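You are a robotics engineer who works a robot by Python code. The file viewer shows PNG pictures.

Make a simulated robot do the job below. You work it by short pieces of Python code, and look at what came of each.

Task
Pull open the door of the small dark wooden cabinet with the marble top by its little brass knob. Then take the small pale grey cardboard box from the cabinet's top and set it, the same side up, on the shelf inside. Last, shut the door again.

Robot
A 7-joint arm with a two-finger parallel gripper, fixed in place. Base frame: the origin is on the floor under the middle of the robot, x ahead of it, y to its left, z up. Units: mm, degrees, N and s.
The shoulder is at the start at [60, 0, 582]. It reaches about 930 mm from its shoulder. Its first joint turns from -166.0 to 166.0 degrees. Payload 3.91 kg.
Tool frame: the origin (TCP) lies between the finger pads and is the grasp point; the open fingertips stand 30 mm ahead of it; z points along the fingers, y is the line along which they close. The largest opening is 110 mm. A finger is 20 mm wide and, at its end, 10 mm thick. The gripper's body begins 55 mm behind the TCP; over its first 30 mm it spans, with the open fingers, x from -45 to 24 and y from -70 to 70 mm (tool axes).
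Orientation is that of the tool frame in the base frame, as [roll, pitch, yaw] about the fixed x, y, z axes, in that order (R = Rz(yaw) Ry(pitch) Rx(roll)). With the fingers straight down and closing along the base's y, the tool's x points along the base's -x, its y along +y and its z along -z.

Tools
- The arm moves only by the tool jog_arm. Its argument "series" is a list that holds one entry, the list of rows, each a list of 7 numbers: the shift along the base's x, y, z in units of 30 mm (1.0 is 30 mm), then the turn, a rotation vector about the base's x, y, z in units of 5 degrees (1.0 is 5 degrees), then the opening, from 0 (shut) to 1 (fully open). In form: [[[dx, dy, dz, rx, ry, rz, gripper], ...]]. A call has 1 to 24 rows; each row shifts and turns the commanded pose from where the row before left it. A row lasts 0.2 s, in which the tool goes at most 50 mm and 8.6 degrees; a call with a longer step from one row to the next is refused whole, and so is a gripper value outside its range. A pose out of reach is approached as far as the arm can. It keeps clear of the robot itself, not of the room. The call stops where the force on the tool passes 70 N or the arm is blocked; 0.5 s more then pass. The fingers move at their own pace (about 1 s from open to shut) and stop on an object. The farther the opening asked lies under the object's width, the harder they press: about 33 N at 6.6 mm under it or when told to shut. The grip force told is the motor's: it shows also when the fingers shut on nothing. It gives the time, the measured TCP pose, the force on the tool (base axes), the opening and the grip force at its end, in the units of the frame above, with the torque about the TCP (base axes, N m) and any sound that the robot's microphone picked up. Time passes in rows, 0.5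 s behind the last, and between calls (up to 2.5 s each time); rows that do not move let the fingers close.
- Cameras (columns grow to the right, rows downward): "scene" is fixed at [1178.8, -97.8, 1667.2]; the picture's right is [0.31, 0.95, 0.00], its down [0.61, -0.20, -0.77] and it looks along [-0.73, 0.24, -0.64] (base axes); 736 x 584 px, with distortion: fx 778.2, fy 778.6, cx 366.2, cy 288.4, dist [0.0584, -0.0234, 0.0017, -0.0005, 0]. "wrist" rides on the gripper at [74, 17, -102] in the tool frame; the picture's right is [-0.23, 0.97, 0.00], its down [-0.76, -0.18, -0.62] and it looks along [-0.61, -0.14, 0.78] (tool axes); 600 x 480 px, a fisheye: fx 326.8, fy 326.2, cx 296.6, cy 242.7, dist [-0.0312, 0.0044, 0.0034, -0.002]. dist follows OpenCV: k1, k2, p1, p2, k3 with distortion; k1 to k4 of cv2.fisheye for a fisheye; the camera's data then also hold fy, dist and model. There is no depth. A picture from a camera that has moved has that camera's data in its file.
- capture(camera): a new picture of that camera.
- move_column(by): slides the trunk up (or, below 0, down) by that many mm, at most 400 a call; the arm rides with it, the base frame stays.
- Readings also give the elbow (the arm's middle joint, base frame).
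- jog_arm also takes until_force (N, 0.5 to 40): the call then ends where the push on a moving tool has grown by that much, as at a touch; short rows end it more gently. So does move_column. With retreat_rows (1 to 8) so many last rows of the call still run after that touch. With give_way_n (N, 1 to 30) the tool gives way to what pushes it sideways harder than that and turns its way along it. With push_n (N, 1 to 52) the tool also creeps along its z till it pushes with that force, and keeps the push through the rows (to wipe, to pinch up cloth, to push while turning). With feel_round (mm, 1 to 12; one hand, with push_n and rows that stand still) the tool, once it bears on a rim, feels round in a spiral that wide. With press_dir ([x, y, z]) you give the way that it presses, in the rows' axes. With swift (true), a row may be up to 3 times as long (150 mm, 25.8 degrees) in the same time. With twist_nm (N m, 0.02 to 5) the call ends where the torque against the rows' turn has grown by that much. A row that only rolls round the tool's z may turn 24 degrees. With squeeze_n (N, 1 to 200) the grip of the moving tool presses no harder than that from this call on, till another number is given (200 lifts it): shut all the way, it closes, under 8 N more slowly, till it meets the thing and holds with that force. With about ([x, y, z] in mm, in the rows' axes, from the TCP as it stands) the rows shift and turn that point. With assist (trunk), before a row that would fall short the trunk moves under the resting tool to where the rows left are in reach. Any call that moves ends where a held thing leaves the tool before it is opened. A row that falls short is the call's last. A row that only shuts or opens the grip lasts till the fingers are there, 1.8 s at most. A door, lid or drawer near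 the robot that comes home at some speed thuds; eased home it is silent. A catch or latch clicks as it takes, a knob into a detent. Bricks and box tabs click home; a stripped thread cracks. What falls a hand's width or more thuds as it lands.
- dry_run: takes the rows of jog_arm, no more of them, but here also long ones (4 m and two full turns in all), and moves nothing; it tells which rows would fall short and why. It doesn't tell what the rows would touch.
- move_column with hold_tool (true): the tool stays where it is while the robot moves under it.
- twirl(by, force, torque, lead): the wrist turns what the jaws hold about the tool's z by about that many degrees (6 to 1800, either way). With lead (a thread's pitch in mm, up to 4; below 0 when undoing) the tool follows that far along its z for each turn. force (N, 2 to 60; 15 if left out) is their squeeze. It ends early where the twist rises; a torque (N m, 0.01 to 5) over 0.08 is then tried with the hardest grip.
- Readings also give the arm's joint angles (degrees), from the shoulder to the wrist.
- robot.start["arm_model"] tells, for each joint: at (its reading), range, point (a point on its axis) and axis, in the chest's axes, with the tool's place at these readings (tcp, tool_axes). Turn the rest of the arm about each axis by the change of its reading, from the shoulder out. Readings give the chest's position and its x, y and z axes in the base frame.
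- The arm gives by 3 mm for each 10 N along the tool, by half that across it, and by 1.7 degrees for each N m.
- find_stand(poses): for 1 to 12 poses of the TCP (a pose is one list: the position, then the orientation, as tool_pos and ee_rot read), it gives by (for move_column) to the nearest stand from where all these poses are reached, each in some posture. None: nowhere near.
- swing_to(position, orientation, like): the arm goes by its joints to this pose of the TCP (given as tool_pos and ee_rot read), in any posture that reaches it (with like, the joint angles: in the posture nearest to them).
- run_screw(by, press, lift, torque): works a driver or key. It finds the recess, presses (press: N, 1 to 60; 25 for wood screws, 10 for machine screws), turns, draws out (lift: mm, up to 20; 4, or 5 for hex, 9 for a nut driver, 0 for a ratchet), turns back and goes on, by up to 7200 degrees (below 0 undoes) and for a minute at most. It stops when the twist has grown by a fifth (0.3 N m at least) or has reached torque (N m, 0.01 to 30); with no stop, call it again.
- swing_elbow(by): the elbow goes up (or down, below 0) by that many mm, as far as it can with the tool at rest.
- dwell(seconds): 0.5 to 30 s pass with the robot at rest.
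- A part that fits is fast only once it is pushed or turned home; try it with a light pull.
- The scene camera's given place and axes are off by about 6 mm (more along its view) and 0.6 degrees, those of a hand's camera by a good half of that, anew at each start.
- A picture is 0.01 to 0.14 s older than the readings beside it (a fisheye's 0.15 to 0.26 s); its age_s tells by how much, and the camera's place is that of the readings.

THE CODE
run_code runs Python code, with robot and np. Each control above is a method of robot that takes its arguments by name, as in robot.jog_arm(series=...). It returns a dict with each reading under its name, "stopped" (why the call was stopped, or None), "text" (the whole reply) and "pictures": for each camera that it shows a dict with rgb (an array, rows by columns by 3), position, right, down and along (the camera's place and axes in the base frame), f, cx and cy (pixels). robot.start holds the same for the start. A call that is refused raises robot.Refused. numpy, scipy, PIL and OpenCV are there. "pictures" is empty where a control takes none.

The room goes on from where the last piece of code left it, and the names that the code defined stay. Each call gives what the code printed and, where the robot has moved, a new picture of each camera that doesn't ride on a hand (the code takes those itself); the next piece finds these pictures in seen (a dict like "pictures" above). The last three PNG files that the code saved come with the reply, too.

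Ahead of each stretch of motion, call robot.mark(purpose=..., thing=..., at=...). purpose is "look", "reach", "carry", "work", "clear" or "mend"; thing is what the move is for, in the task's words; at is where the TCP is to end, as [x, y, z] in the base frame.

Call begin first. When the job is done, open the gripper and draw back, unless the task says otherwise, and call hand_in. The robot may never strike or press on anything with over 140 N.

Request:
begin()

```text
The code runs in /workdir/runs/start0.
clock: 0.0
tool_pos: [230.3, 336.5, 915.5]
ee_rot: [179.9, 0.0, 180.0]
ft_force: [-0.2, 0.6, -0.9]
moment: [0.03, -0.03, 0.01]
width: 110.1
grasp_force: 0.0
joint angles: [-52.0, 5.2, 12.7, 62.0, -1.2, 112.8, 64.1]
elbow: [96.4, 58.6, 951.1]
trunk travel left (down, up): [-137.0, 53.0]
chest position: [0.1, 2.4, 581.6]
chest axes: [[1.0, 0.0, -0.0004], [0.0, 1.0, -0.0026], [0.0004, 0.0026, 1.0]]
at 0 s; pictures: scene
```

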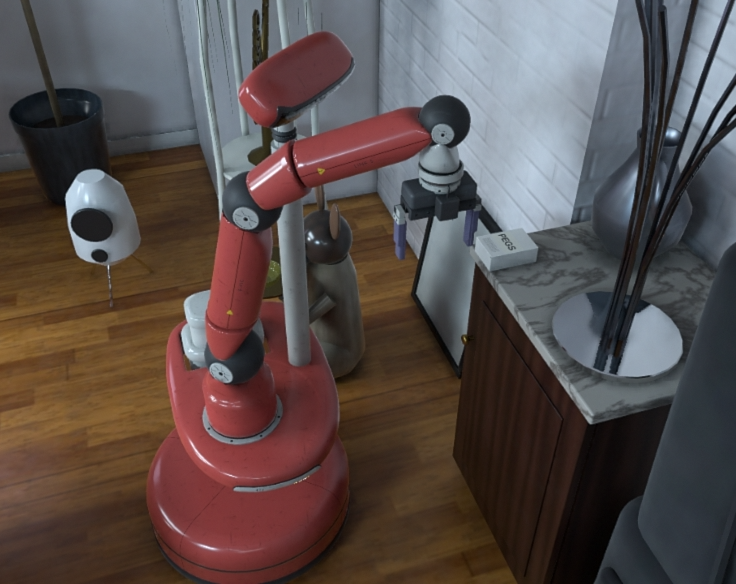

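```python
import json
from PIL import Image
s=robot.start
for k,v in s.items():
    if k!='pictures': print(k,v)
print(s['pictures'].keys())
for c in ['scene','wrist']:
    r=robot.capture(camera=c)
    p=r['pictures'][c]
    print({k:v for k,v in p.items() if k!='rgb'})
    globals()['p0_'+c]=p
    im=Image.fromarray(p['rgb']); im.resize((im.width*2,im.height*2),Image.LANCZOS).save(c+'0.png')
```

```text
stopped None
text clock: 0.0
tool_pos: [230.3, 336.5, 915.5]
ee_rot: [179.9, 0.0, 180.0]
ft_force: [-0.2, 0.6, -0.9]
moment: [0.03, -0.03, 0.01]
width: 110.1
grasp_force: 0.0
joint angles: [-52.0, 5.2, 12.7, 62.0, -1.2, 112.8, 64.1]
elbow: [96.4, 58.6, 951.1]
trunk travel left (down, up): [-137.0, 53.0]
chest position: [0.1, 2.4, 581.6]
chest axes: [[1.0, 0.0, -0.0004], [0.0, 1.0, -0.0026], [0.0004, 0.0026, 1.0]]
clock 0.0
tool_pos [230.3, 336.5, 915.5]
ee_rot [179.9, 0.0, 180.0]
ft_force [-0.2, 0.6, -0.9]
moment [0.03, -0.03, 0.01]
width 110.1
grasp_force 0.0
joint angles [-52.0, 5.2, 12.7, 62.0, -1.2, 112.8, 64.1]
elbow [96.4, 58.6, 951.1]
trunk travel left (down, up) [-137.0, 53.0]
chest position [0.1, 2.4, 581.6]
chest axes [[1.0, 0.0, -0.0004], [0.0, 1.0, -0.0026], [0.0004, 0.0026, 1.0]]
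arm_model {'at': [-51.96, 5.25, 12.65, 61.96, -1.18, 112.83, 64.11], 'range': [[-164.0, 164.0], [-84.0, 118.0], [-147.0, 147.0], [2.0, 147.0], [-164.0, 164.0], [-115.0, 115.0], [-172.0, 172.0]], 'point': [[59.8, -1.1, -167.3], [59.8, -1.5, 0.2], [66.0, 6.2, 112.1], [96.9, 58.7, 369.9], [135.7, 136.4, 448.2], [230.3, 330.8, 540.2], [230.3, 331.1, 470.2]], 'axis': [[0.0004, 0.0026, -1.0], [-0.7876, 0.6161, 0.0013], [0.0559, 0.0694, 0.996], [-0.9029, 0.4293, 0.0208], [0.4024, 0.8274, 0.3918], [-0.8996, 0.4367, 0.0018], [0.0002, 0.0045, -1.0]], 'slides': [False, False, False, False, False, False, False], 'tcp': [230.3, 331.8, 335.2], 'tool_axes': [[-1.0, 0.0001, -0.0002], [0.0001, 1.0, 0.0045], [0.0002, 0.0045, -1.0]]}
dict_keys(['scene', 'wrist'])
{'position': array([1178.8,  -97.8, 1667.2]), 'right': array([0.3079, 0.9514, 0.    ]), 'down': array([ 0.6115, -0.1979, -0.7661]), 'along': array([-0.7289,  0.2359, -0.6427]), 'f': 778.2, 'cx': 366.2, 'cy': 288.4, 'fy': 778.6, 'dist': array([ 0.0584, -0.0234,  0.0017, -0.0005,  0.    ]), 'model': 'radial', 'age_s': 0.082}
{'position': array([ 156.6,  352.1, 1017.3]), 'right': array([ 0.228 ,  0.9737, -0.0019]), 'down': array([ 0.7614, -0.177 ,  0.6237]), 'along': array([ 0.6069, -0.1436, -0.7817]), 'f': 326.8, 'cx': 296.6, 'cy': 242.7, 'fy': 326.2, 'dist': array([-0.0312,  0.0044,  0.0034, -0.002 ]), 'model': 'fisheye', 'age_s': 0.207}
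at 0 s; pictures: scene0.png, wrist0.png
```

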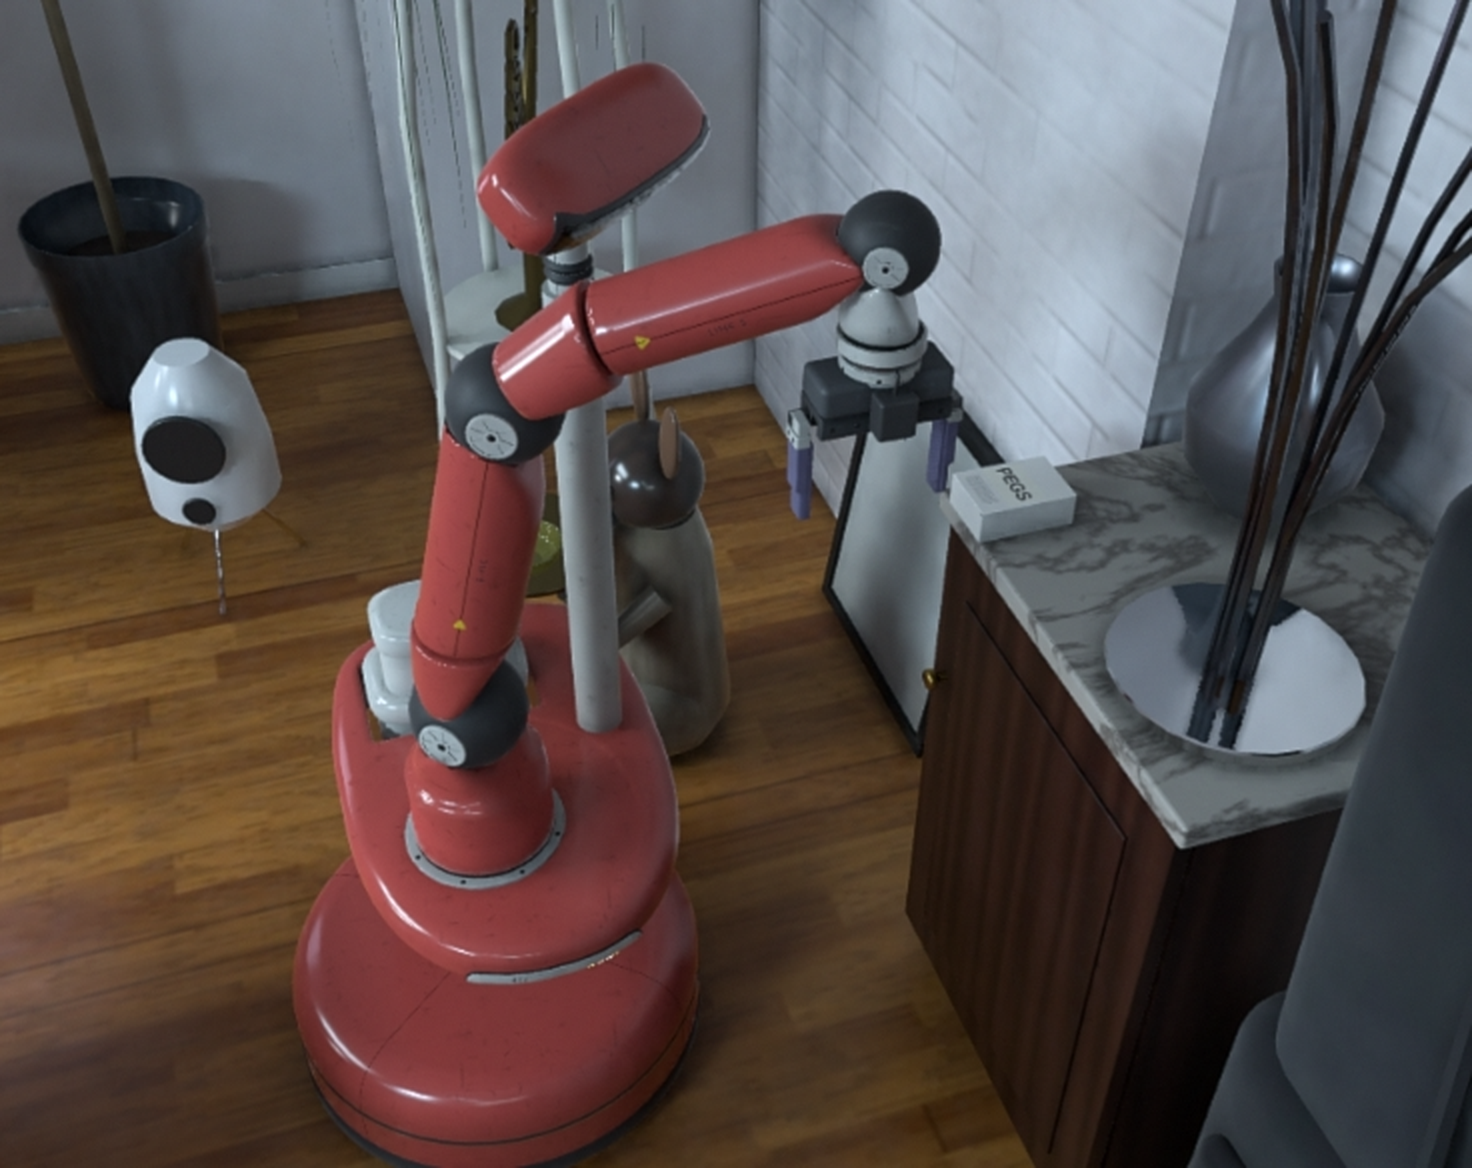

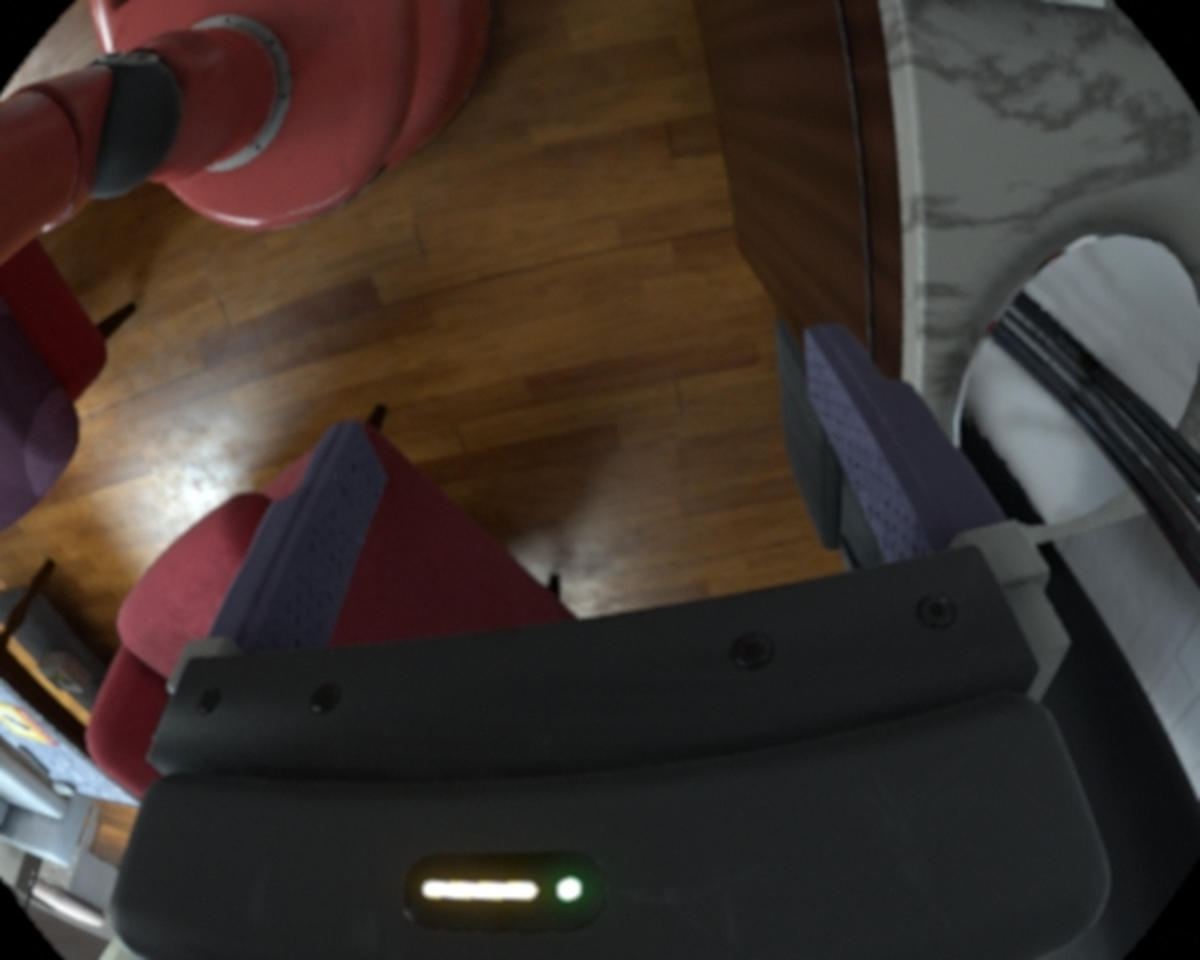

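```python
import cv2
from scipy.spatial.transform import Rotation as Rot
def K(p): return np.array([[p['f'],0,p['cx']],[0,p['fy'],p['cy']],[0,0,1.]])
def Rc(p): return np.array([p['right'],p['down'],p['along']]).T
def ray(p,u,v):
    pt=np.array([[[u,v]]],float)
    if p['model']=='fisheye': n=cv2.fisheye.undistortPoints(pt,K(p),np.array(p['dist']))
    else: n=cv2.undistortPoints(pt,K(p),np.array(p['dist']))
    d=Rc(p)@np.array([n[0,0,0],n[0,0,1],1]); return np.array(p['position'],float),d/np.linalg.norm(d)
def proj(p,X):
    X=np.atleast_2d(np.array(X,float)); c=(X-p['position'])@Rc(p)
    if p['model']=='fisheye':
        r=np.hypot(c[:,0],c[:,1]); th=np.arctan2(r,c[:,2]); k=p['dist']
        td=th*(1+k[0]*th**2+k[1]*th**4+k[2]*th**6+k[3]*th**8)
        return np.c_[p['cx']+p['f']*td*c[:,0]/r,p['cy']+p['fy']*td*c[:,1]/r]
    return cv2.projectPoints(c,np.zeros(3),np.zeros(3),K(p),np.array(p['dist']))[0][:,0]
def hit(p,u,v,ax,val):
    o,d=ray(p,u,v); return o+d*(val-o[ax])/d[ax]
def hitpl(p,u,v,P0,n):
    o,d=ray(p,u,v); n=np.array(n,float); return o+d*((np.array(P0)-o)@n)/(d@n)
def tri(*obs):
    A=np.zeros((3,3));b=np.zeros(3);rs=[]
    for p,u,v in obs:
        o,d=ray(p,u,v);M=np.eye(3)-np.outer(d,d);A+=M;b+=M@o;rs.append((o,M))
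    X=np.linalg.solve(A,b);return X,[round(float(np.linalg.norm(M@(X-o))),1) for o,M in rs]
def crop(p,x0,y0,x1,y1,s,name,gain=1.0,gamma=1.0,step=10):
    a=p['rgb'][y0:y1,x0:x1].astype(float)/255
    a=(np.clip(a*gain,0,1)**gamma*255).astype(np.uint8)
    a=cv2.resize(a,None,fx=s,fy=s,interpolation=cv2.INTER_CUBIC)
    for x in range(-(-x0//step)*step,x1,step):
        X=int((x-x0+.5)*s);cv2.line(a,(X,0),(X,8),(255,255,0),1);cv2.putText(a,str(x),(X-12,20),0,.38,(255,255,0),1)
    for y in range(-(-y0//step)*step,y1,step):
        Y=int((y-y0+.5)*s);cv2.line(a,(0,Y),(8,Y),(255,255,0),1);cv2.putText(a,str(y),(10,Y+4),0,.38,(255,255,0),1)
    Image.fromarray(a).save(name)
np.set_printoptions(precision=1,suppress=True)
crop(p0_scene,440,210,560,360,8,'a.png',gamma=.7)
crop(p0_scene,440,330,680,584,4,'b.png',gain=2.5,gamma=.7,step=20)
crop(p0_wrist,330,0,600,220,4,'c.png',gain=1.5,gamma=.7,step=20)
print(hit(p0_scene,453.5,456,2,0))
print(hit(p0_wrist,369,122,2,0),hit(p0_wrist,346,0,2,0))
```

```text
[ 14.6 521.7   0. ]
[510.8 508.5   0. ] [100.9 510.2   0. ]
at 0 s; pictures: a.png, b.png, c.png
```

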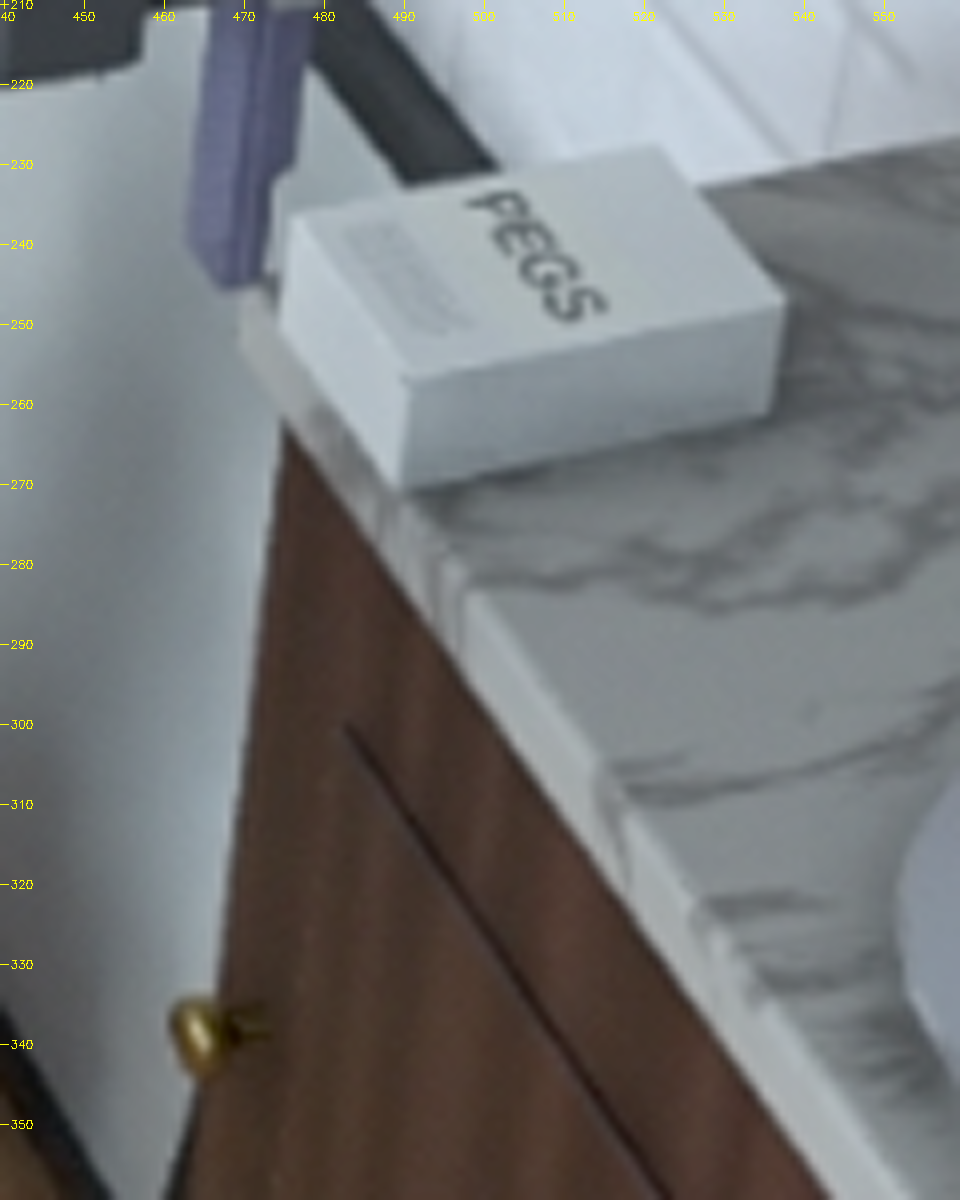

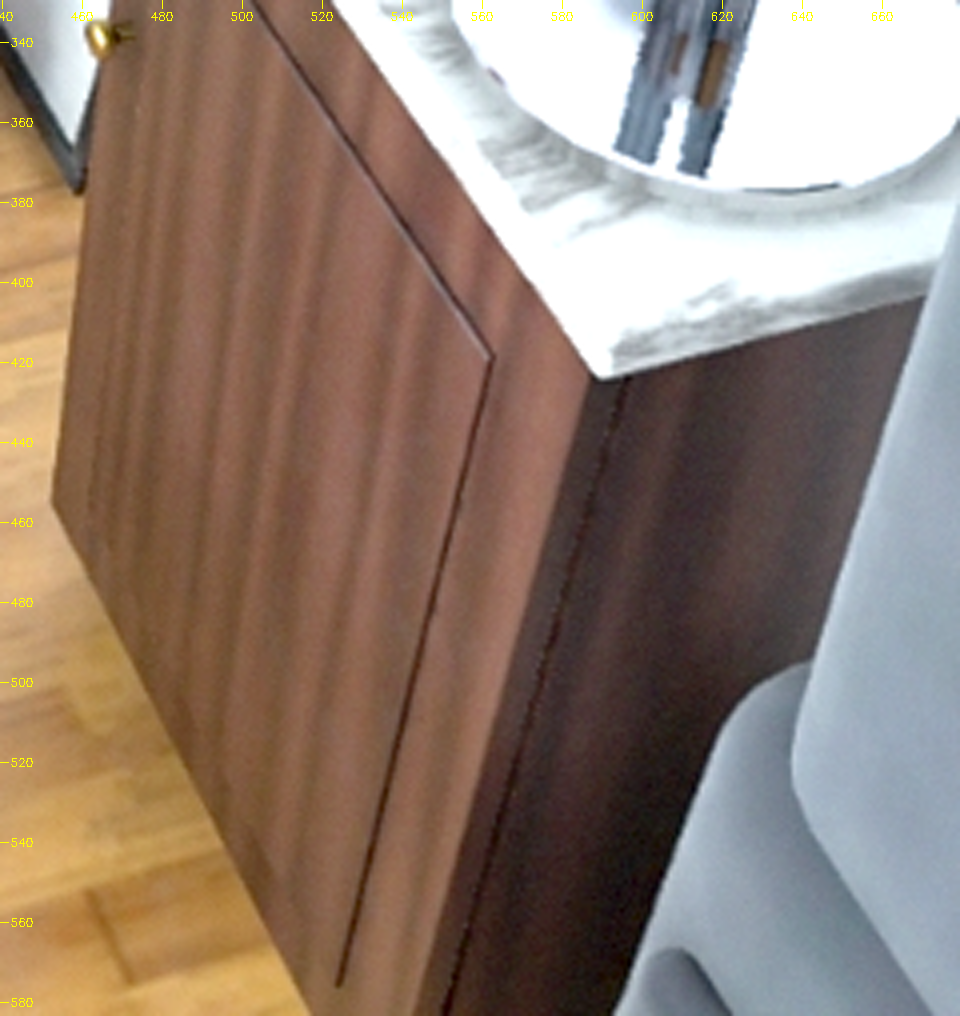

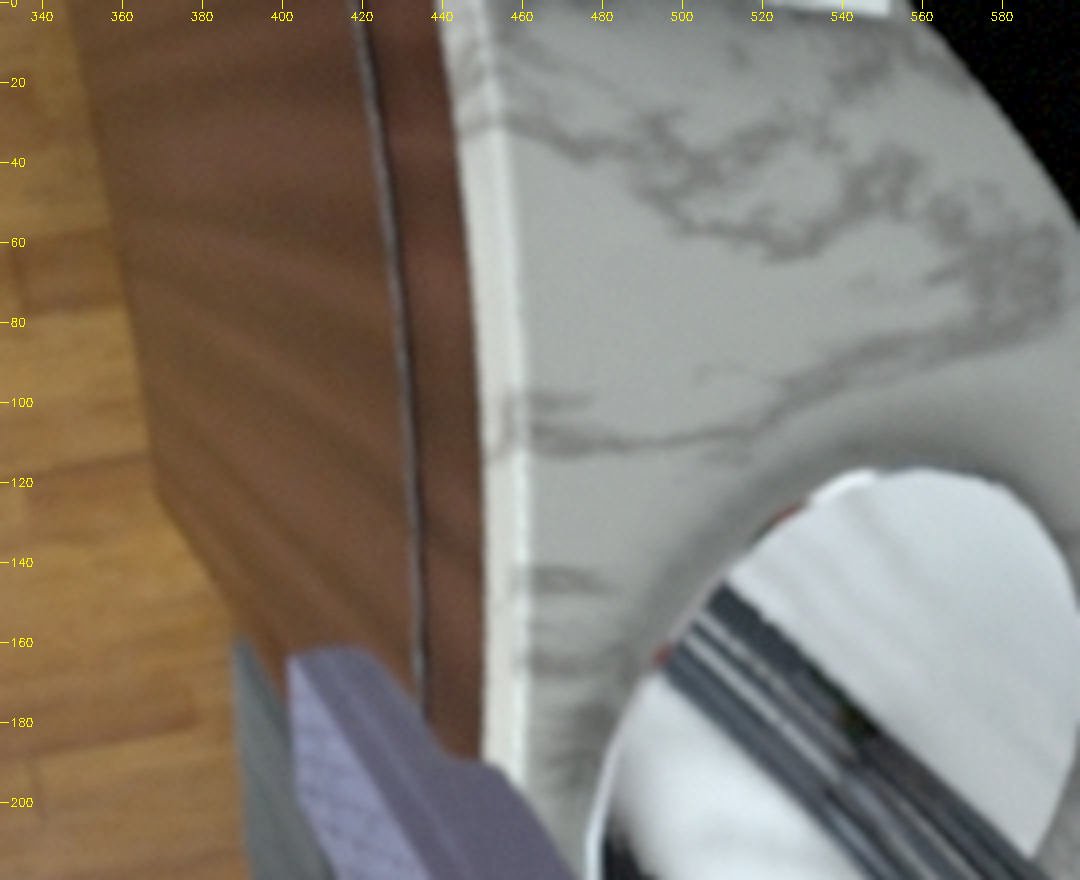

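```python
S=p0_scene;W=p0_wrist
for a,b in [((497,281),(456,30)),((517.5,309),(461,109)),((528,322),(461,143)),((535.5,261),(552,3)),((540.5,298.5),(506,93))]:
    print(tri((S,*a),(W,*b)))
print('floor',hit(S,453,456,2,0),hit(S,517,583,2,0),hit(S,490,528,2,0))
for y in (505,512,520):
    print('y',y)
    for n,uv in dict(dTL=(482.5,299.5),dTR=(562.5,418.5),dBR=(524.5,576),knobbase=(471.5,338),cabL=(475,263),cabBL=(453,456),cabR=(587,424),cabR2=(543,583)).items():
        print(n,hit(S,*uv,1,y))
    print('knob',hit(S,464.5,339,1,y-20))
    for uv in [(418,0),(427,60),(432,120),(434,170)]: print(hit(W,*uv,1,y))
# finger tips check
print(proj(S,[[230.3,336.5+60,885.5],[230.3,336.5-60,885.5]]))
```

```text
(array([175.4, 488. , 734.5]), [2.0, 2.0])
(array([255. , 490.3, 729.7]), [0.7, 0.7])
(array([292.3, 491.2, 729.3]), [0.6, 0.6])
(array([141.5, 591.3, 741.9]), [11.3, 11.3])
(array([240.8, 544.6, 729.5]), [1.4, 1.4])
floor [ 14.2 520.4   0. ] [387.5 520.    0. ] [240.  521.8   0. ]
y 505
dTL [ 95.3 505.  616.9]
dTR [428.2 505.  616.7]
dBR [426.1 505.  101.7]
knobbase [ 68.  505.  482.8]
cabL [ 45.  505.  674.9]
cabBL [ 43.3 505.   41.7]
cabR [490.8 505.  673. ]
cabR2 [487.2 505.  176.7]
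knob [ 74.  485.  491.1]
[142.1 505.  608.3]
[223.9 505.  607.2]
[309.8 505.  605. ]
[388.9 505.  604.9]
y 512
dTL [ 82.7 512.  604.7]
dTR [419.5 512.  604.5]
dBR [417.4 512.   83.5]
knobbase [ 55.1 512.  469. ]
cabL [ 31.8 512.  663.4]
cabBL [ 30.1 512.   22.8]
cabR [482.8 512.  661.4]
cabR2 [479.1 512.  159.4]
knob [ 60.8 492.  476.9]
[141.5 512.  589.6]
[227.  512.  588.5]
[316.8 512.  586.1]
[399.5 512.  586.1]
y 520
dTL [ 68.3 520.  590.8]
dTR [409.5 520.  590.5]
dBR [407.4 520.   62.8]
knobbase [ 40.4 520.  453.3]
cabL [ 16.7 520.  650.2]
cabBL [ 15.1 520.    1.2]
cabR [473.7 520.  648.2]
cabR2 [470.  520.  139.6]
knob [ 45.6 500.  460.8]
[140.7 520.  568.2]
[230.5 520.  567. ]
[324.8 520.  564.5]
[411.7 520.  564.5]
[[472.1 241.5]
 [405.1 254.9]]
at 0 s; pictures: none, as the robot has not moved
```

```python
AM=robot.start['arm_model']
q0=np.array(AM['at']);PT=np.array(AM['point']);AX=np.array(AM['axis']);AX/=np.linalg.norm(AX,axis=1)[:,None];RNG=np.array(AM['range'])
CH=np.array(robot.start['chest position']);CA=np.array(robot.start['chest axes']).T
def fk(q,ch=None):
    ch=CH if ch is None else ch
    R=np.eye(3);t=np.zeros(3);pts=[];axs=[]
    for i in range(7):
        pts.append(R@PT[i]+t);axs.append(R@AX[i])
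        Ri=Rot.from_rotvec(AX[i]*np.radians(q[i]-q0[i])).as_matrix()
        t=t+R@(PT[i]-Ri@PT[i]);R=R@Ri
    p=R@np.array(AM['tcp'])+t;Rt=R@np.array(AM['tool_axes']).T
    return CA@p+ch,CA@Rt,np.array(pts)@CA.T+ch,np.array(axs)@CA.T
p,R,pts,axs=fk(q0);print(p,np.round(R,3),pts)
im=cv2.resize(S['rgb'],None,fx=6,fy=6,interpolation=cv2.INTER_CUBIC)
def dot(im,uv,s,c=(0,255,0),r=3,o=(0,0)):
    for u,v in np.atleast_2d(uv): cv2.circle(im,(int((u-o[0]+.5)*s),int((v-o[1]+.5)*s)),r,c,-1)
tips=[[230.3+a,336.5+b,885.5] for a in(-10,10) for b in(-65,-55,55,65)]
dot(im,proj(S,tips),6)
dot(im,proj(S,[[230.3+a,336.5+b,915.5+55] for a in(45,24,-24) for b in(-70,70,0)]),6,(255,255,0))
dot(im,proj(S,pts),6,(0,255,255))
Image.fromarray(im[80*6:280*6,380*6:500*6]).save('a.png')
im=cv2.resize(W['rgb'],None,fx=2,fy=2,interpolation=cv2.INTER_CUBIC);dot(im,proj(W,tips),2);Image.fromarray(im).save('b.png')
print(proj(S,pts))
```

```text
[230.5 335.1 915.8] [[-1.  0. -0.]
 [ 0.  1.  0.]
 [ 0.  0. -1.]] [[  59.8    0.9  414.3]
 [  59.9    0.9  581.8]
 [  66.1    8.9  693.7]
 [  97.1   62.1  951.3]
 [ 136.   140.  1029.4]
 [ 230.6  334.6 1120.8]
 [ 230.6  334.7 1050.8]]
[[247.1 410.1]
 [239.  353.4]
 [237.6 312.1]
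 [256.5 200.8]
 [305.9 163.7]
 [447.6 120.1]
 [444.5 161.8]]
at 0 s; pictures: a.png, b.png
```

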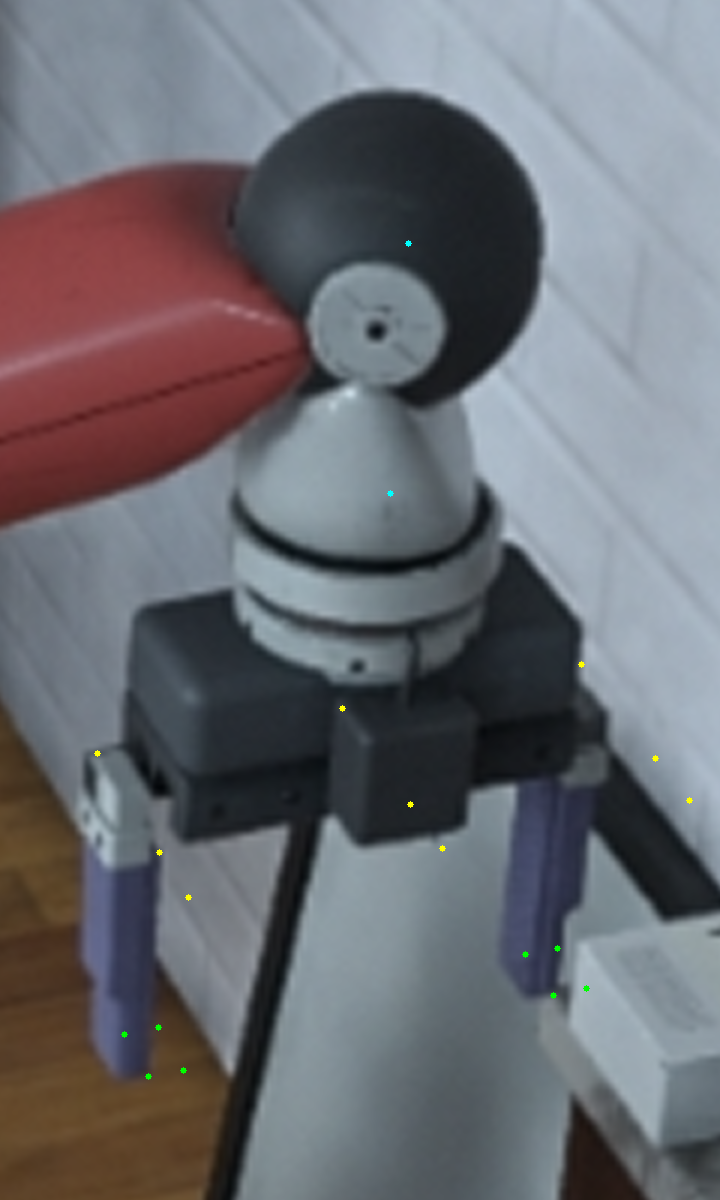

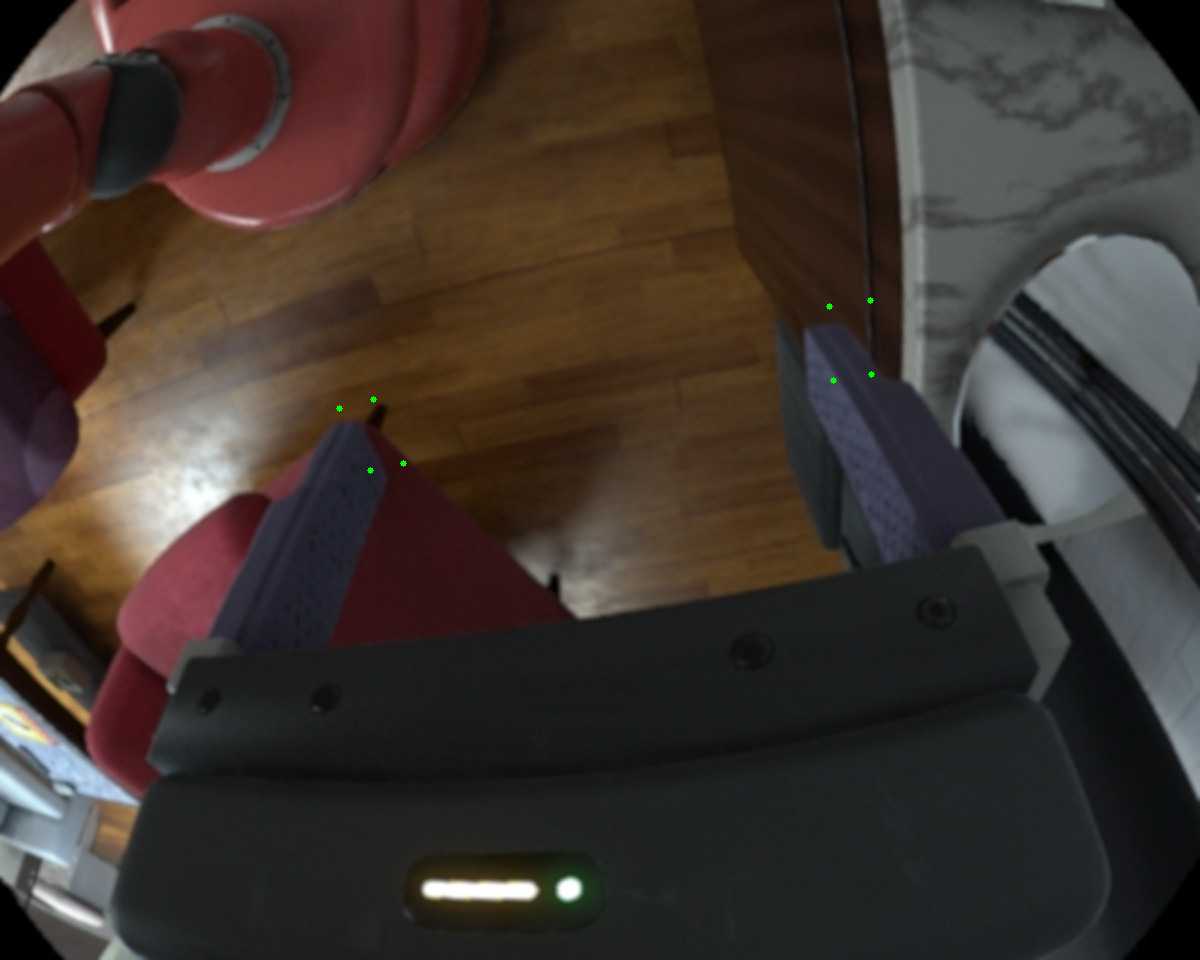

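```python
def ori(a,p):
    a=np.radians(a);p=np.radians(p)
    z=np.array([np.cos(p)*np.cos(a),np.cos(p)*np.sin(a),-np.sin(p)])
    x=-np.array([np.sin(p)*np.cos(a),np.sin(p)*np.sin(a),np.cos(p)])
    return Rot.from_matrix(np.c_[x,np.cross(z,x),z])
def pose(r): return np.array(r['tool_pos'],float),Rot.from_euler('xyz',r['ee_rot'],degrees=True)
def rows_from(P,gs):
    out=[]
    for (a,Ra),(b,Rb),g in zip(P[:-1],P[1:],gs):
        out.append([*map(float,(b-a)/30),*map(float,(Rb*Ra.inv()).as_rotvec(degrees=True)/5),float(g)])
    return out
def ik(q,p,R,ch=None,it=30):
    q=np.array(q,float)
    for _ in range(it):
        pp,RR,pts,axs=fk(q,ch)
        e=np.r_[(p-pp)/300,(R*Rot.from_matrix(RR).inv()).as_rotvec()]
        if np.linalg.norm(e)<1e-4:break
        J=np.r_[np.cross(axs,pp-pts).T/300,axs.T]
        q+=np.degrees(J.T@np.linalg.solve(J@J.T+1e-4*np.eye(6),e));q=np.clip(q,RNG[:,0],RNG[:,1])
    return q,np.linalg.norm(e)
def lerp(A,B,s): return (A[0]+(B[0]-A[0])*s, Rot.from_rotvec((B[1]*A[1].inv()).as_rotvec()*s)*A[1])
def arc(G,H,th):
    Rz=Rot.from_euler('z',th,degrees=True);H=np.array([H[0],H[1],0.]);return (H+Rz.apply(G[0]-H),Rz*G[1])
cur=robot.start
A=pose(cur)
for pit in (35,45):
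    R=ori(90,pit);z=R.apply([0,0,1]);G=(np.array([80,478,502.])-15*z,R);PG=(G[0]-80*z,R)
    path=[lerp(A,PG,s) for s in np.linspace(0,1,9)]+[G]+[arc(G,(495,510),t) for t in range(8,81,8)]
    q=q0
    for a,b in zip(path[:-1],path[1:]):
        for s in np.linspace(.2,1,5): q,e=ik(q,*lerp(a,b,s))
        print(b[0],q,round(e,3),fk(q)[2][3])
    print(robot.dry_run(series=[rows_from(path,[.5]*30)])['text'])
# robot outline
for uv in [(338,400),(335,440),(322,465),(290,483),(250,490)]: print([hit(S,uv[0]+4,uv[1]-1,2,z) for z in (330,380,414)])
for uv in [(349,480),(345,520),(325,555),(147,500)]: print([hit(S,uv[0]+4,uv[1]-1,2,z) for z in (50,100,150)])
```

```text
[211.5 344.5 870.6] [-52.8  -2.6  13.8  79.2  -1.5  95.9  56. ] 0.0 [ 64.8  22.4 957.5]
[192.7 352.4 825.7] [-54.3  -8.8  14.4  93.8  -1.3  80.   48.2] 0.0 [ 40.1 -10.4 957.5]
[173.9 360.4 780.9] [-56.6 -13.5  14.7 106.7  -0.8  64.2  40.6] 0.0 [ 23.5 -36.8 954.5]
[155.2 368.3 736. ] [-59.7 -16.5  14.8 118.4  -0.3  48.2  32.9] 0.0 [ 15.5 -55.8 951.2]
[136.4 376.3 691.1] [-63.6 -17.5  14.2 129.1   0.3  31.5  25. ] 0.0 [ 17.  -64.4 950. ]
[117.6 384.3 646.2] [-69.  -15.7  12.2 138.5   0.7  13.8  16.5] 0.0 [ 28.9 -57.5 952.3]
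[ 98.8 392.2 601.4] [-79.3 -10.4   5.  146.3  -1.7  -5.3   9.1] 0.0 [ 51.  -28.1 957. ]
[ 80.  400.2 556.5] [-82.9  -1.7   2.1 147.   -9.6 -25.6   5.8] 0.184 [ 61.8  27.8 957.2]
[ 80.  465.7 510.6] [-84.   14.8   2.2 143.1  -5.1 -32.9   1.6] 0.0 [ 72.2 132.8 934.1]
[ 90.2 408.4 510.6] [-74.8   9.5   2.8 147.  -27.4 -37.7   9.9] 0.17 [ 84.2  97.2 944.8]
[108.3 353.  510.6] [-65.3   4.1  -1.7 147.  -54.2 -43.1  17.8] 0.378 [ 87.9  59.1 952.6]
[133.9 300.7 510.6] [-55.7   2.6 -10.  147.  -81.6 -50.7  22.1] 0.407 [ 96.   42.1 954.2]
[166.5 252.5 510.6] [ -46.8    6.7  -18.1  147.  -104.2  -59.8   20.8] 0.272 [122.8  50.5 949.6]
[205.6 209.3 510.6] [ -39.8   12.7  -23.7  147.  -120.8  -68.6   17.3] 0.046 [159.2  63.6 939.4]
[250.2 172.  510.6] [ -34.7   18.8  -26.6  139.1 -132.7  -76.9   14. ] 0.0 [195.2  73.8 925.4]
[299.7 141.2 510.6] [ -30.7   25.3  -27.4  128.1 -141.1  -84.6   10.3] 0.0 [232.8  83.1 905.9]
[352.9 117.6 510.6] [ -27.4   32.1  -26.9  115.7 -147.5  -91.9    6.8] 0.0 [269.9  90.2 881.2]
[408.9 101.6 510.6] [ -24.5   39.1  -25.7  101.9 -152.7  -99.2    3.6] 0.0 [305.6  94.9 851. ]
[466.6  93.6 510.6] [ -22.    46.6  -24.1   86.4 -157.1 -106.8    0.6] 0.0 [339.9  97.4 814. ]
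would fall short: row 8, 9, 10, 11, 12, 13, 14, 15, 16, 17, 18, 19 (row 8: joint 4 at its end (1 is at the shoulder); short by 45.0 mm and 11.0 degrees; another posture of the arm reaches the last pose; with assist the robot looks for a place from which the rows are in reach)
[211.5 345.8 872.2] [-52.8  -1.5  13.9  77.7  -1.4  97.7  55.9] 0.0 [ 69.   28.  957.1]
[192.7 355.1 828.9] [-54.3  -6.8  14.7  91.   -1.1  83.4  47.8] 0.0 [ 47.6   0.3 958. ]
[173.9 364.4 785.6] [-56.4 -10.7  15.2 102.7  -0.6  69.5  39.8] 0.0 [ 32.9 -21.5 956.5]
[155.2 373.7 742.3] [-59.  -13.2  15.5 113.3   0.2  55.4  31.7] 0.0 [ 25.3 -36.9 954.7]
[136.4 383.  699. ] [-62.3 -14.1  15.3 122.8   1.2  41.   23.1] 0.0 [ 24.9 -43.9 953.9]
[117.6 392.2 655.8] [-66.5 -13.   14.3 131.2   2.7  26.1  13.5] 0.0 [ 32.1 -39.5 955. ]
[ 98.8 401.5 612.5] [-74.4  -9.3   9.3 138.3   7.1  10.5  -0. ] 0.0 [ 47.6 -20.1 957.4]
[ 80.  410.8 569.2] [-136.    -4.8  -48.6  143.9    7.2   -5.7  -11.5] 0.0 [ 84.1  17.2 957. ]
[ 80.  467.4 512.6] [-137.6   21.3  -57.4  137.9  -47.8  -24.6   52.5] 0.0 [-32.9 129.  923.4]
[ 90.  410.1 512.6] [-137.7   13.5  -62.5  146.7  -54.1  -30.1   42.9] 0.0 [  5.4  96.1 941.9]
[107.8 354.7 512.6] [-134.     3.3  -67.3  147.   -67.6  -31.6   36.3] 0.217 [ 60.   51.4 954.8]
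[133.2 302.3 512.6] [-127.1   -6.6  -73.   147.   -91.8  -32.    38.3] 0.315 [108.3  -2.8 955. ]
[165.6 254.  512.6] [-128.2   -2.4  -91.9  147.  -111.8  -46.6   36.1] 0.243 [100.3  11.1 955.9]
[204.5 210.6 512.6] [-136.2  -13.9 -109.2  147.  -135.9  -47.    41.2] 0.061 [158.4 -43.8 942.3]
[249.  173.1 512.6] [-138.8  -20.4 -118.4  140.6 -152.8  -54.4   43.4] 0.0 [192.8 -71.1 926.5]
[298.3 142.1 512.6] [-143.8  -25.8 -126.9  130.5 -164.   -63.4   42.4] 0.001 [226.2 -83.1 908.8]
[351.4 118.3 512.6] [-160.5  -27.1 -147.   119.  -164.   -74.2   32.3] 0.051 [254.3 -45.8 900.6]
[407.3 102.1 512.6] [-164.   -33.8 -147.   105.9 -164.   -83.5   29.6] 0.239 [291.4 -43.9 875.1]
[464.9  93.9 512.6] [-164.   -41.5 -147.    90.1 -164.   -94.    26.2] 0.386 [327.1 -54.1 841. ]
would fall short: row 11, 12, 13, 14, 15, 16, 17 (row 11: joint 4 at its end (1 is at the shoulder); short by 57.0 mm and 8.0 degrees; another posture of the arm reaches the last pose; with assist the robot looks for a place from which the rows are in reach)
[array([ 18.8, 219.6, 330. ]), array([ 62.1, 207.7, 380. ]), array([ 91.6, 199.6, 414. ])]
[array([127. , 180.7, 330. ]), array([166.3, 170.3, 380. ]), array([193. , 163.2, 414. ])]
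[array([181.9, 136.1, 330. ]), array([219.2, 127.4, 380. ]), array([244.5, 121.4, 414. ])]
[array([204.9,  61.5, 330. ]), array([241.3,  55.6, 380. ]), array([266.1,  51.5, 414. ])]
[array([196. , -19.8, 330. ]), array([232.8, -22.7, 380. ]), array([257.8, -24.7, 414. ])]
[array([ 37.9, 236.9,  50. ]), array([ 73.2, 226.5, 100. ]), array([108.5, 216.2, 150. ])]
[array([143.6, 194.3,  50. ]), array([175.6, 185.3, 100. ]), array([207.6, 176.2, 150. ])]
[array([216.6, 124.3,  50. ]), array([246.4, 117.4, 100. ]), array([276.1, 110.6, 150. ])]
[array([ -60.1, -246. ,   50. ]), array([ -21.8, -241.4,  100. ]), array([  16.5, -236.9,  150. ])]
at 0 s; pictures: scene
```

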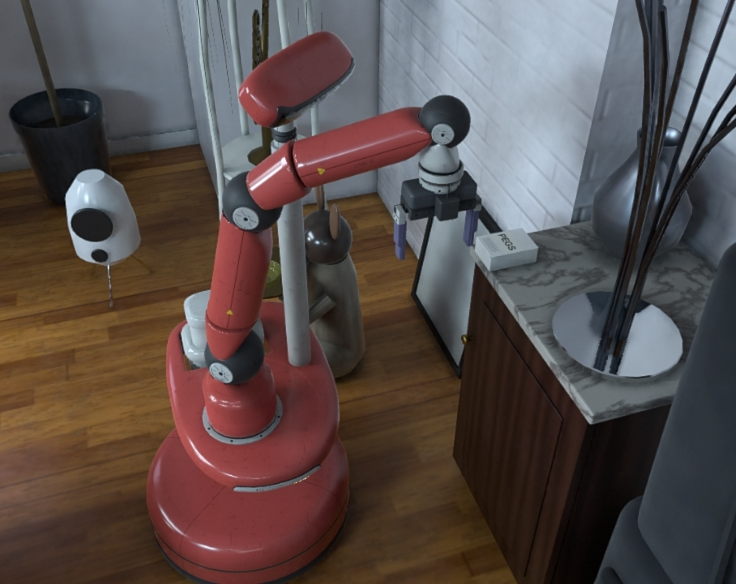

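```python
for dz,pit in ((-130,45),(-130,50),(-100,52),(0,55)):
    print(dz,pit)
    ch=CH+[0,0,dz];A2=(A[0]+[0,0,dz],A[1])
    R=ori(90,pit);z=R.apply([0,0,1]);G=(np.array([80,478,502.])-15*z,R);PG=(G[0]-80*z,R)
    path=[lerp(A2,PG,s) for s in np.linspace(0,1,5)]+[G]+[arc(G,(495,510),t) for t in range(8,81,8)]
    q=q0
    for a,b in zip(path[:-1],path[1:]):
        for s in np.linspace(.2,1,5): q,e=ik(q,*lerp(a,b,s),ch)
        print(b[0],q,round(e,3),fk(q,ch)[2][3])
```

```text
-130 45
[192.7 355.1 731.4] [-54.2  -5.4  15.   84.2  -1.4  89.   47.9] 0.0 [ 52.5   7.5 828.1]
[155.2 373.7 677.3] [-58.3 -13.1  15.5 102.4   0.4  66.1  31. ] 0.0 [ 25.4 -35.6 824.8]
[117.6 392.2 623.3] [-65.3 -16.9  13.6 117.8   4.3  43.4  11.5] 0.0 [ 20.9 -62.5 820.8]
[ 80.  410.8 569.2] [-79.8 -15.7   4.8 130.1  13.6  21.2 -15.8] 0.0 [ 45.2 -62.6 822.5]
[ 80.  467.4 512.6] [-82.   -2.9   4.3 128.5  16.5   9.9 -18.7] 0.0 [ 59.7  20.  827.7]
[ 90.  410.1 512.6] [-93.3 -11.2 -12.4 136.3  42.5  15.1 -55.3] 0.0 [ 70.1 -34.7 826.4]
[107.8 354.7 512.6] [-95.9 -19.1 -22.8 141.6  44.2  23.6 -70.2] 0.0 [ 83.8 -86.8 817. ]
[133.2 302.3 512.6] [-94.5 -25.4 -32.2 143.8  39.   34.8 -80.5] 0.0 [  90.4 -128.5  803.9]
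[165.6 254.  512.6] [-93.3 -28.6 -43.  142.5  32.   47.2 -90.4] 0.0 [  94.6 -152.5  793.7]
[204.5 210.6 512.6] [ -94.9  -28.8  -55.6  138.1   25.2   59.6 -100.6] 0.0 [ 104.9 -157.3  790.3]
[249.  173.1 512.6] [-101.6  -27.1  -70.8  130.9   19.3   70.8 -110.8] 0.0 [ 127.2 -148.3  790.7]
[298.3 142.1 512.6] [-114.3  -28.6  -87.2  121.7   12.2   80.2 -117.5] 0.0 [ 167.7 -145.3  781.4]
[351.4 118.3 512.6] [-126.5  -35.   -98.   110.7    3.6   89.1 -119.9] 0.0 [ 220.7 -152.8  755.4]
[407.3 102.1 512.6] [-136.7  -42.2 -104.2   98.    -4.4   99.  -122.6] 0.0 [ 273.6 -149.5  722.6]
[464.9  93.9 512.6] [-146.6  -49.3 -108.2   83.2  -12.   110.  -127. ] 0.0 [ 323.6 -129.4  686.6]
-130 50
[192.7 356.6 732.8] [-54.3  -4.4  15.2  82.7  -1.4  90.7  47.8] 0.0 [ 56.5  13.3 828. ]
[155.2 376.7 680.1] [-58.  -11.1  16.   99.6   0.3  69.6  30.8] 0.0 [ 31.6 -24.6 826.3]
[117.6 396.8 627.5] [-64.  -14.6  15.  113.9   4.   48.8  11.6] 0.0 [ 25.3 -47.6 823.4]
[ 80.  416.9 574.8] [-74.2 -13.6   9.7 125.2  12.1  28.8 -14. ] 0.0 [ 39.5 -47.4 824.5]
[ 80.  468.4 513.5] [-73.9  -1.9  12.4 124.9   9.1  17.2 -11.3] 0.0 [ 58.9  27.1 827.3]
[ 89.8 411.  513.5] [-78.6  -9.8   1.5 132.9  33.3  21.6 -45.2] 0.0 [ 53.7 -24.9 827.2]
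[107.6 355.6 513.5] [-81.6 -16.8  -9.8 138.5  39.9  29.8 -64.8] 0.0 [ 55.7 -71.7 821.1]
[132.8 303.2 513.5] [-81.4 -22.  -20.2 141.3  38.3  40.1 -78.7] 0.0 [  56.9 -106.8  812.4]
[165.1 254.8 513.5] [-80.3 -24.  -31.4 140.8  33.4  51.6 -91.3] 0.0 [  58.7 -123.6  807. ]
[203.9 211.3 513.5] [ -80.5  -22.3  -43.6  137.1   28.1   63.  -104.5] 0.0 [  66.5 -118.4  808.7]
[248.3 173.7 513.5] [ -83.3  -16.   -57.7  130.7   24.8   74.3 -119.9] 0.0 [ 82.1 -86.2 817.3]
[297.5 142.7 513.5] [ -87.1    3.   -77.8  122.1   28.7   89.5 -146.1] 0.0 [ 98.4  26.5 825.3]
[350.5 118.7 513.5] [ -66.9   21.2  -70.9  111.7   30.8  102.2 -168.6] 0.0 [150.7 122.1 796.4]
[406.4 102.4 513.5] [ -44.4   24.1  -48.1   99.5   25.2  104.8 -172. ] 0.002 [205.6 104.  783.2]
[463.9  94.1 513.5] [ -24.6   28.9  -24.7   85.4   18.   108.1 -172. ] 0.002 [258.6  74.4 762.9]
-100 52
[192.7 357.3 755.8] [-54.3  -4.3  15.2  83.8  -1.3  90.1  47.8] 0.0 [ 56.7  13.6 858. ]
[155.2 378.  696.2] [-58.  -10.6  16.2 101.3   0.3  68.5  30.8] 0.0 [ 33.3 -21.6 856.6]
[117.6 398.8 636.5] [-63.8 -13.2  15.6 115.7   3.6  47.2  11.8] 0.0 [ 28.5 -39.6 854.7]
[ 80.  419.5 576.9] [-73.4 -11.2  11.  127.1  11.9  26.4 -13.9] 0.0 [ 42.6 -31.5 856.4]
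[ 80.  468.8 513.8] [-73.1   1.1  13.7 126.4   7.1  14.7  -9.5] 0.0 [ 64.1  45.7 855.5]
[ 89.8 411.4 513.8] [-73.2  -6.8   6.8 134.7  37.9  19.1 -50.2] 0.0 [ 53.6  -4.3 858.1]
[107.4 356.  513.8] [-74.9 -13.4  -3.7 140.8  46.3  27.9 -71.9] 0.0 [ 49.2 -48.1 854.8]
[132.7 303.5 513.8] [-73.2 -18.  -13.8 143.9  44.5  38.7 -86.6] 0.0 [ 45.3 -78.7 849.4]
[164.9 255.1 513.8] [-70.5 -19.1 -24.4 143.7  38.8  50.3 -99.8] 0.0 [ 44.6 -89.2 846.9]
[203.6 211.7 513.8] [ -68.3  -16.1  -35.3  140.2   32.9   61.6 -113.7] 0.0 [ 52.9 -76.1 850.2]
[248.  174.  513.8] [ -66.8   -8.6  -45.6  133.8   29.1   72.6 -129.5] 0.0 [ 73.2 -37.1 856. ]
[297.1 142.9 513.8] [ -63.1    3.4  -52.9  125.3   28.    83.4 -147.4] 0.0 [107.2  27.2 854.3]
[350.1 118.9 513.8] [ -55.2   15.9  -53.6  114.9   27.6   92.7 -163.3] 0.0 [156.   85.5 835.7]
[406.  102.6 513.8] [ -42.7   24.2  -44.7  102.9   24.8   98.5 -172. ] 0.002 [208.9 101.7 812.4]
[463.5  94.1 513.8] [ -23.6   29.1  -22.4   89.1   17.3  101.9 -172. ] 0.002 [260.4  72.7 792.1]
0 55
[192.7 358.3 831.6] [-54.2  -4.7  15.1  88.2  -1.   86.9  47.6] 0.0 [ 55.3  11.5 958. ]
[155.2 380.  747.7] [-58.2  -9.6  16.6 108.1   0.2  62.4  31.2] 0.0 [ 36.6 -16.  957.1]
[117.6 401.8 663.7] [-63.6  -9.1  17.2 123.7   2.2  37.5  13.3] 0.0 [ 39.5 -14.8 957.3]
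[ 80.  423.5 579.8] [-71.3  -1.5  14.7 134.8  12.6  12.  -15.4] 0.0 [ 59.3  29.2 957.1]
[ 80.  469.4 514.3] [-78.8  12.5   8.7 131.6   2.1   1.1  -5.4] 0.0 [ 77.2 117.7 939.2]
[ 89.7 412.  514.3] [-25.9  11.   58.9 140.7  -3.6  -0.3 -13. ] 0.0 [127.3  69.8 945.6]
[107.3 356.6 514.3] [ 13.1  18.1  92.1 147.  -11.4   2.2 -20.6] 0.027 [180.3  11.9 938.3]
[132.4 304.1 514.3] [ 32.2  29.6 102.7 147.  -19.5  10.4 -29.8] 0.176 [230.  -62.3 911.6]
[164.6 255.6 514.3] [ 43.   42.6 103.8 147.  -26.3  23.8 -40.7] 0.183 [ 265.6 -140.6  863.5]
[203.2 212.1 514.3] [ 49.6  53.8 101.9 147.  -30.   39.2 -53. ] 0.054 [ 281.1 -201.6  809.3]
[247.5 174.4 514.3] [ 53.2  61.6  99.5 142.  -31.8  54.3 -65.7] 0.0 [ 285.5 -238.   765.5]
[296.6 143.2 514.3] [ 53.4  66.4  96.7 133.1 -33.3  67.7 -77.5] 0.0 [ 293.5 -250.8  736. ]
[349.6 119.2 514.3] [ 50.8  69.4  94.  122.6 -35.1  79.6 -88.6] 0.0 [ 310.1 -246.3  715.9]
[405.4 102.8 514.3] [ 46.   71.7  91.6 110.6 -37.6  90.4 -99.3] 0.0 [ 333.9 -228.2  700.7]
[462.9  94.3 514.3] [  39.4   73.5   89.4   97.2  -41.1  100.5 -110.3] 0.0 [ 361.7 -197.6  687.7]
at 0 s; pictures: none, as the robot has not moved
```

```python
def show(r):
    print(r['text'])
robot.mark(purpose='reach',thing='little brass knob of the cabinet door',at=[80,468,513])
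cur=robot.move_column(by=-130);show(cur)
PICS={}
def cap(name,cam='wrist',s=2,gamma=.75):
    r=robot.capture(camera=cam);p=r['pictures'][cam];p=dict(p);p['pose']=pose(cur);PICS[name]=p
    a=((p['rgb']/255.)**gamma*255).astype(np.uint8)
    Image.fromarray(cv2.resize(a,None,fx=s,fy=s,interpolation=cv2.INTER_CUBIC)).save(name+'.png');return p
W=dict(W);W['pose']=pose(robot.start);PICS['w0']=W
W1=cap('w1')
A=pose(cur)
for pit in (45,48,50):
    R=ori(90,pit);z=R.apply([0,0,1]);G=(np.array([80,478,502.])-15*z,R);PG=(G[0]-80*z,R)
    path=[lerp(A,PG,s) for s in np.linspace(0,1,12)]+[G]+[arc(G,(495,510),t) for t in range(8,81,8)]
    print(pit,robot.dry_run(series=[rows_from(path,[.5]*30)])['text'])
```

```text
clock: 2.1
tool_pos: [230.7, 336.6, 785.9]
ee_rot: [-180.0, -0.1, 180.0]
ft_force: [-0.9, 0.0, 1.1]
moment: [0.03, 0.01, -0.01]
width: 110.1
grasp_force: 0.0
joint angles: [-52.8, 5.3, 11.7, 61.9, -1.1, 112.9, 64.0]
elbow: [94.2, 62.2, 821.0]
trunk travel left (down, up): [-7.0, 183.0]
chest position: [0.6, 2.1, 453.8]
chest axes: [[1.0, 0.0, -0.0004], [0.0, 1.0, -0.0026], [0.0004, 0.0026, 1.0]]
45 every row is in reach
48 every row is in reach
50 every row is in reach
at 2 s; pictures: scene, w1.png
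```

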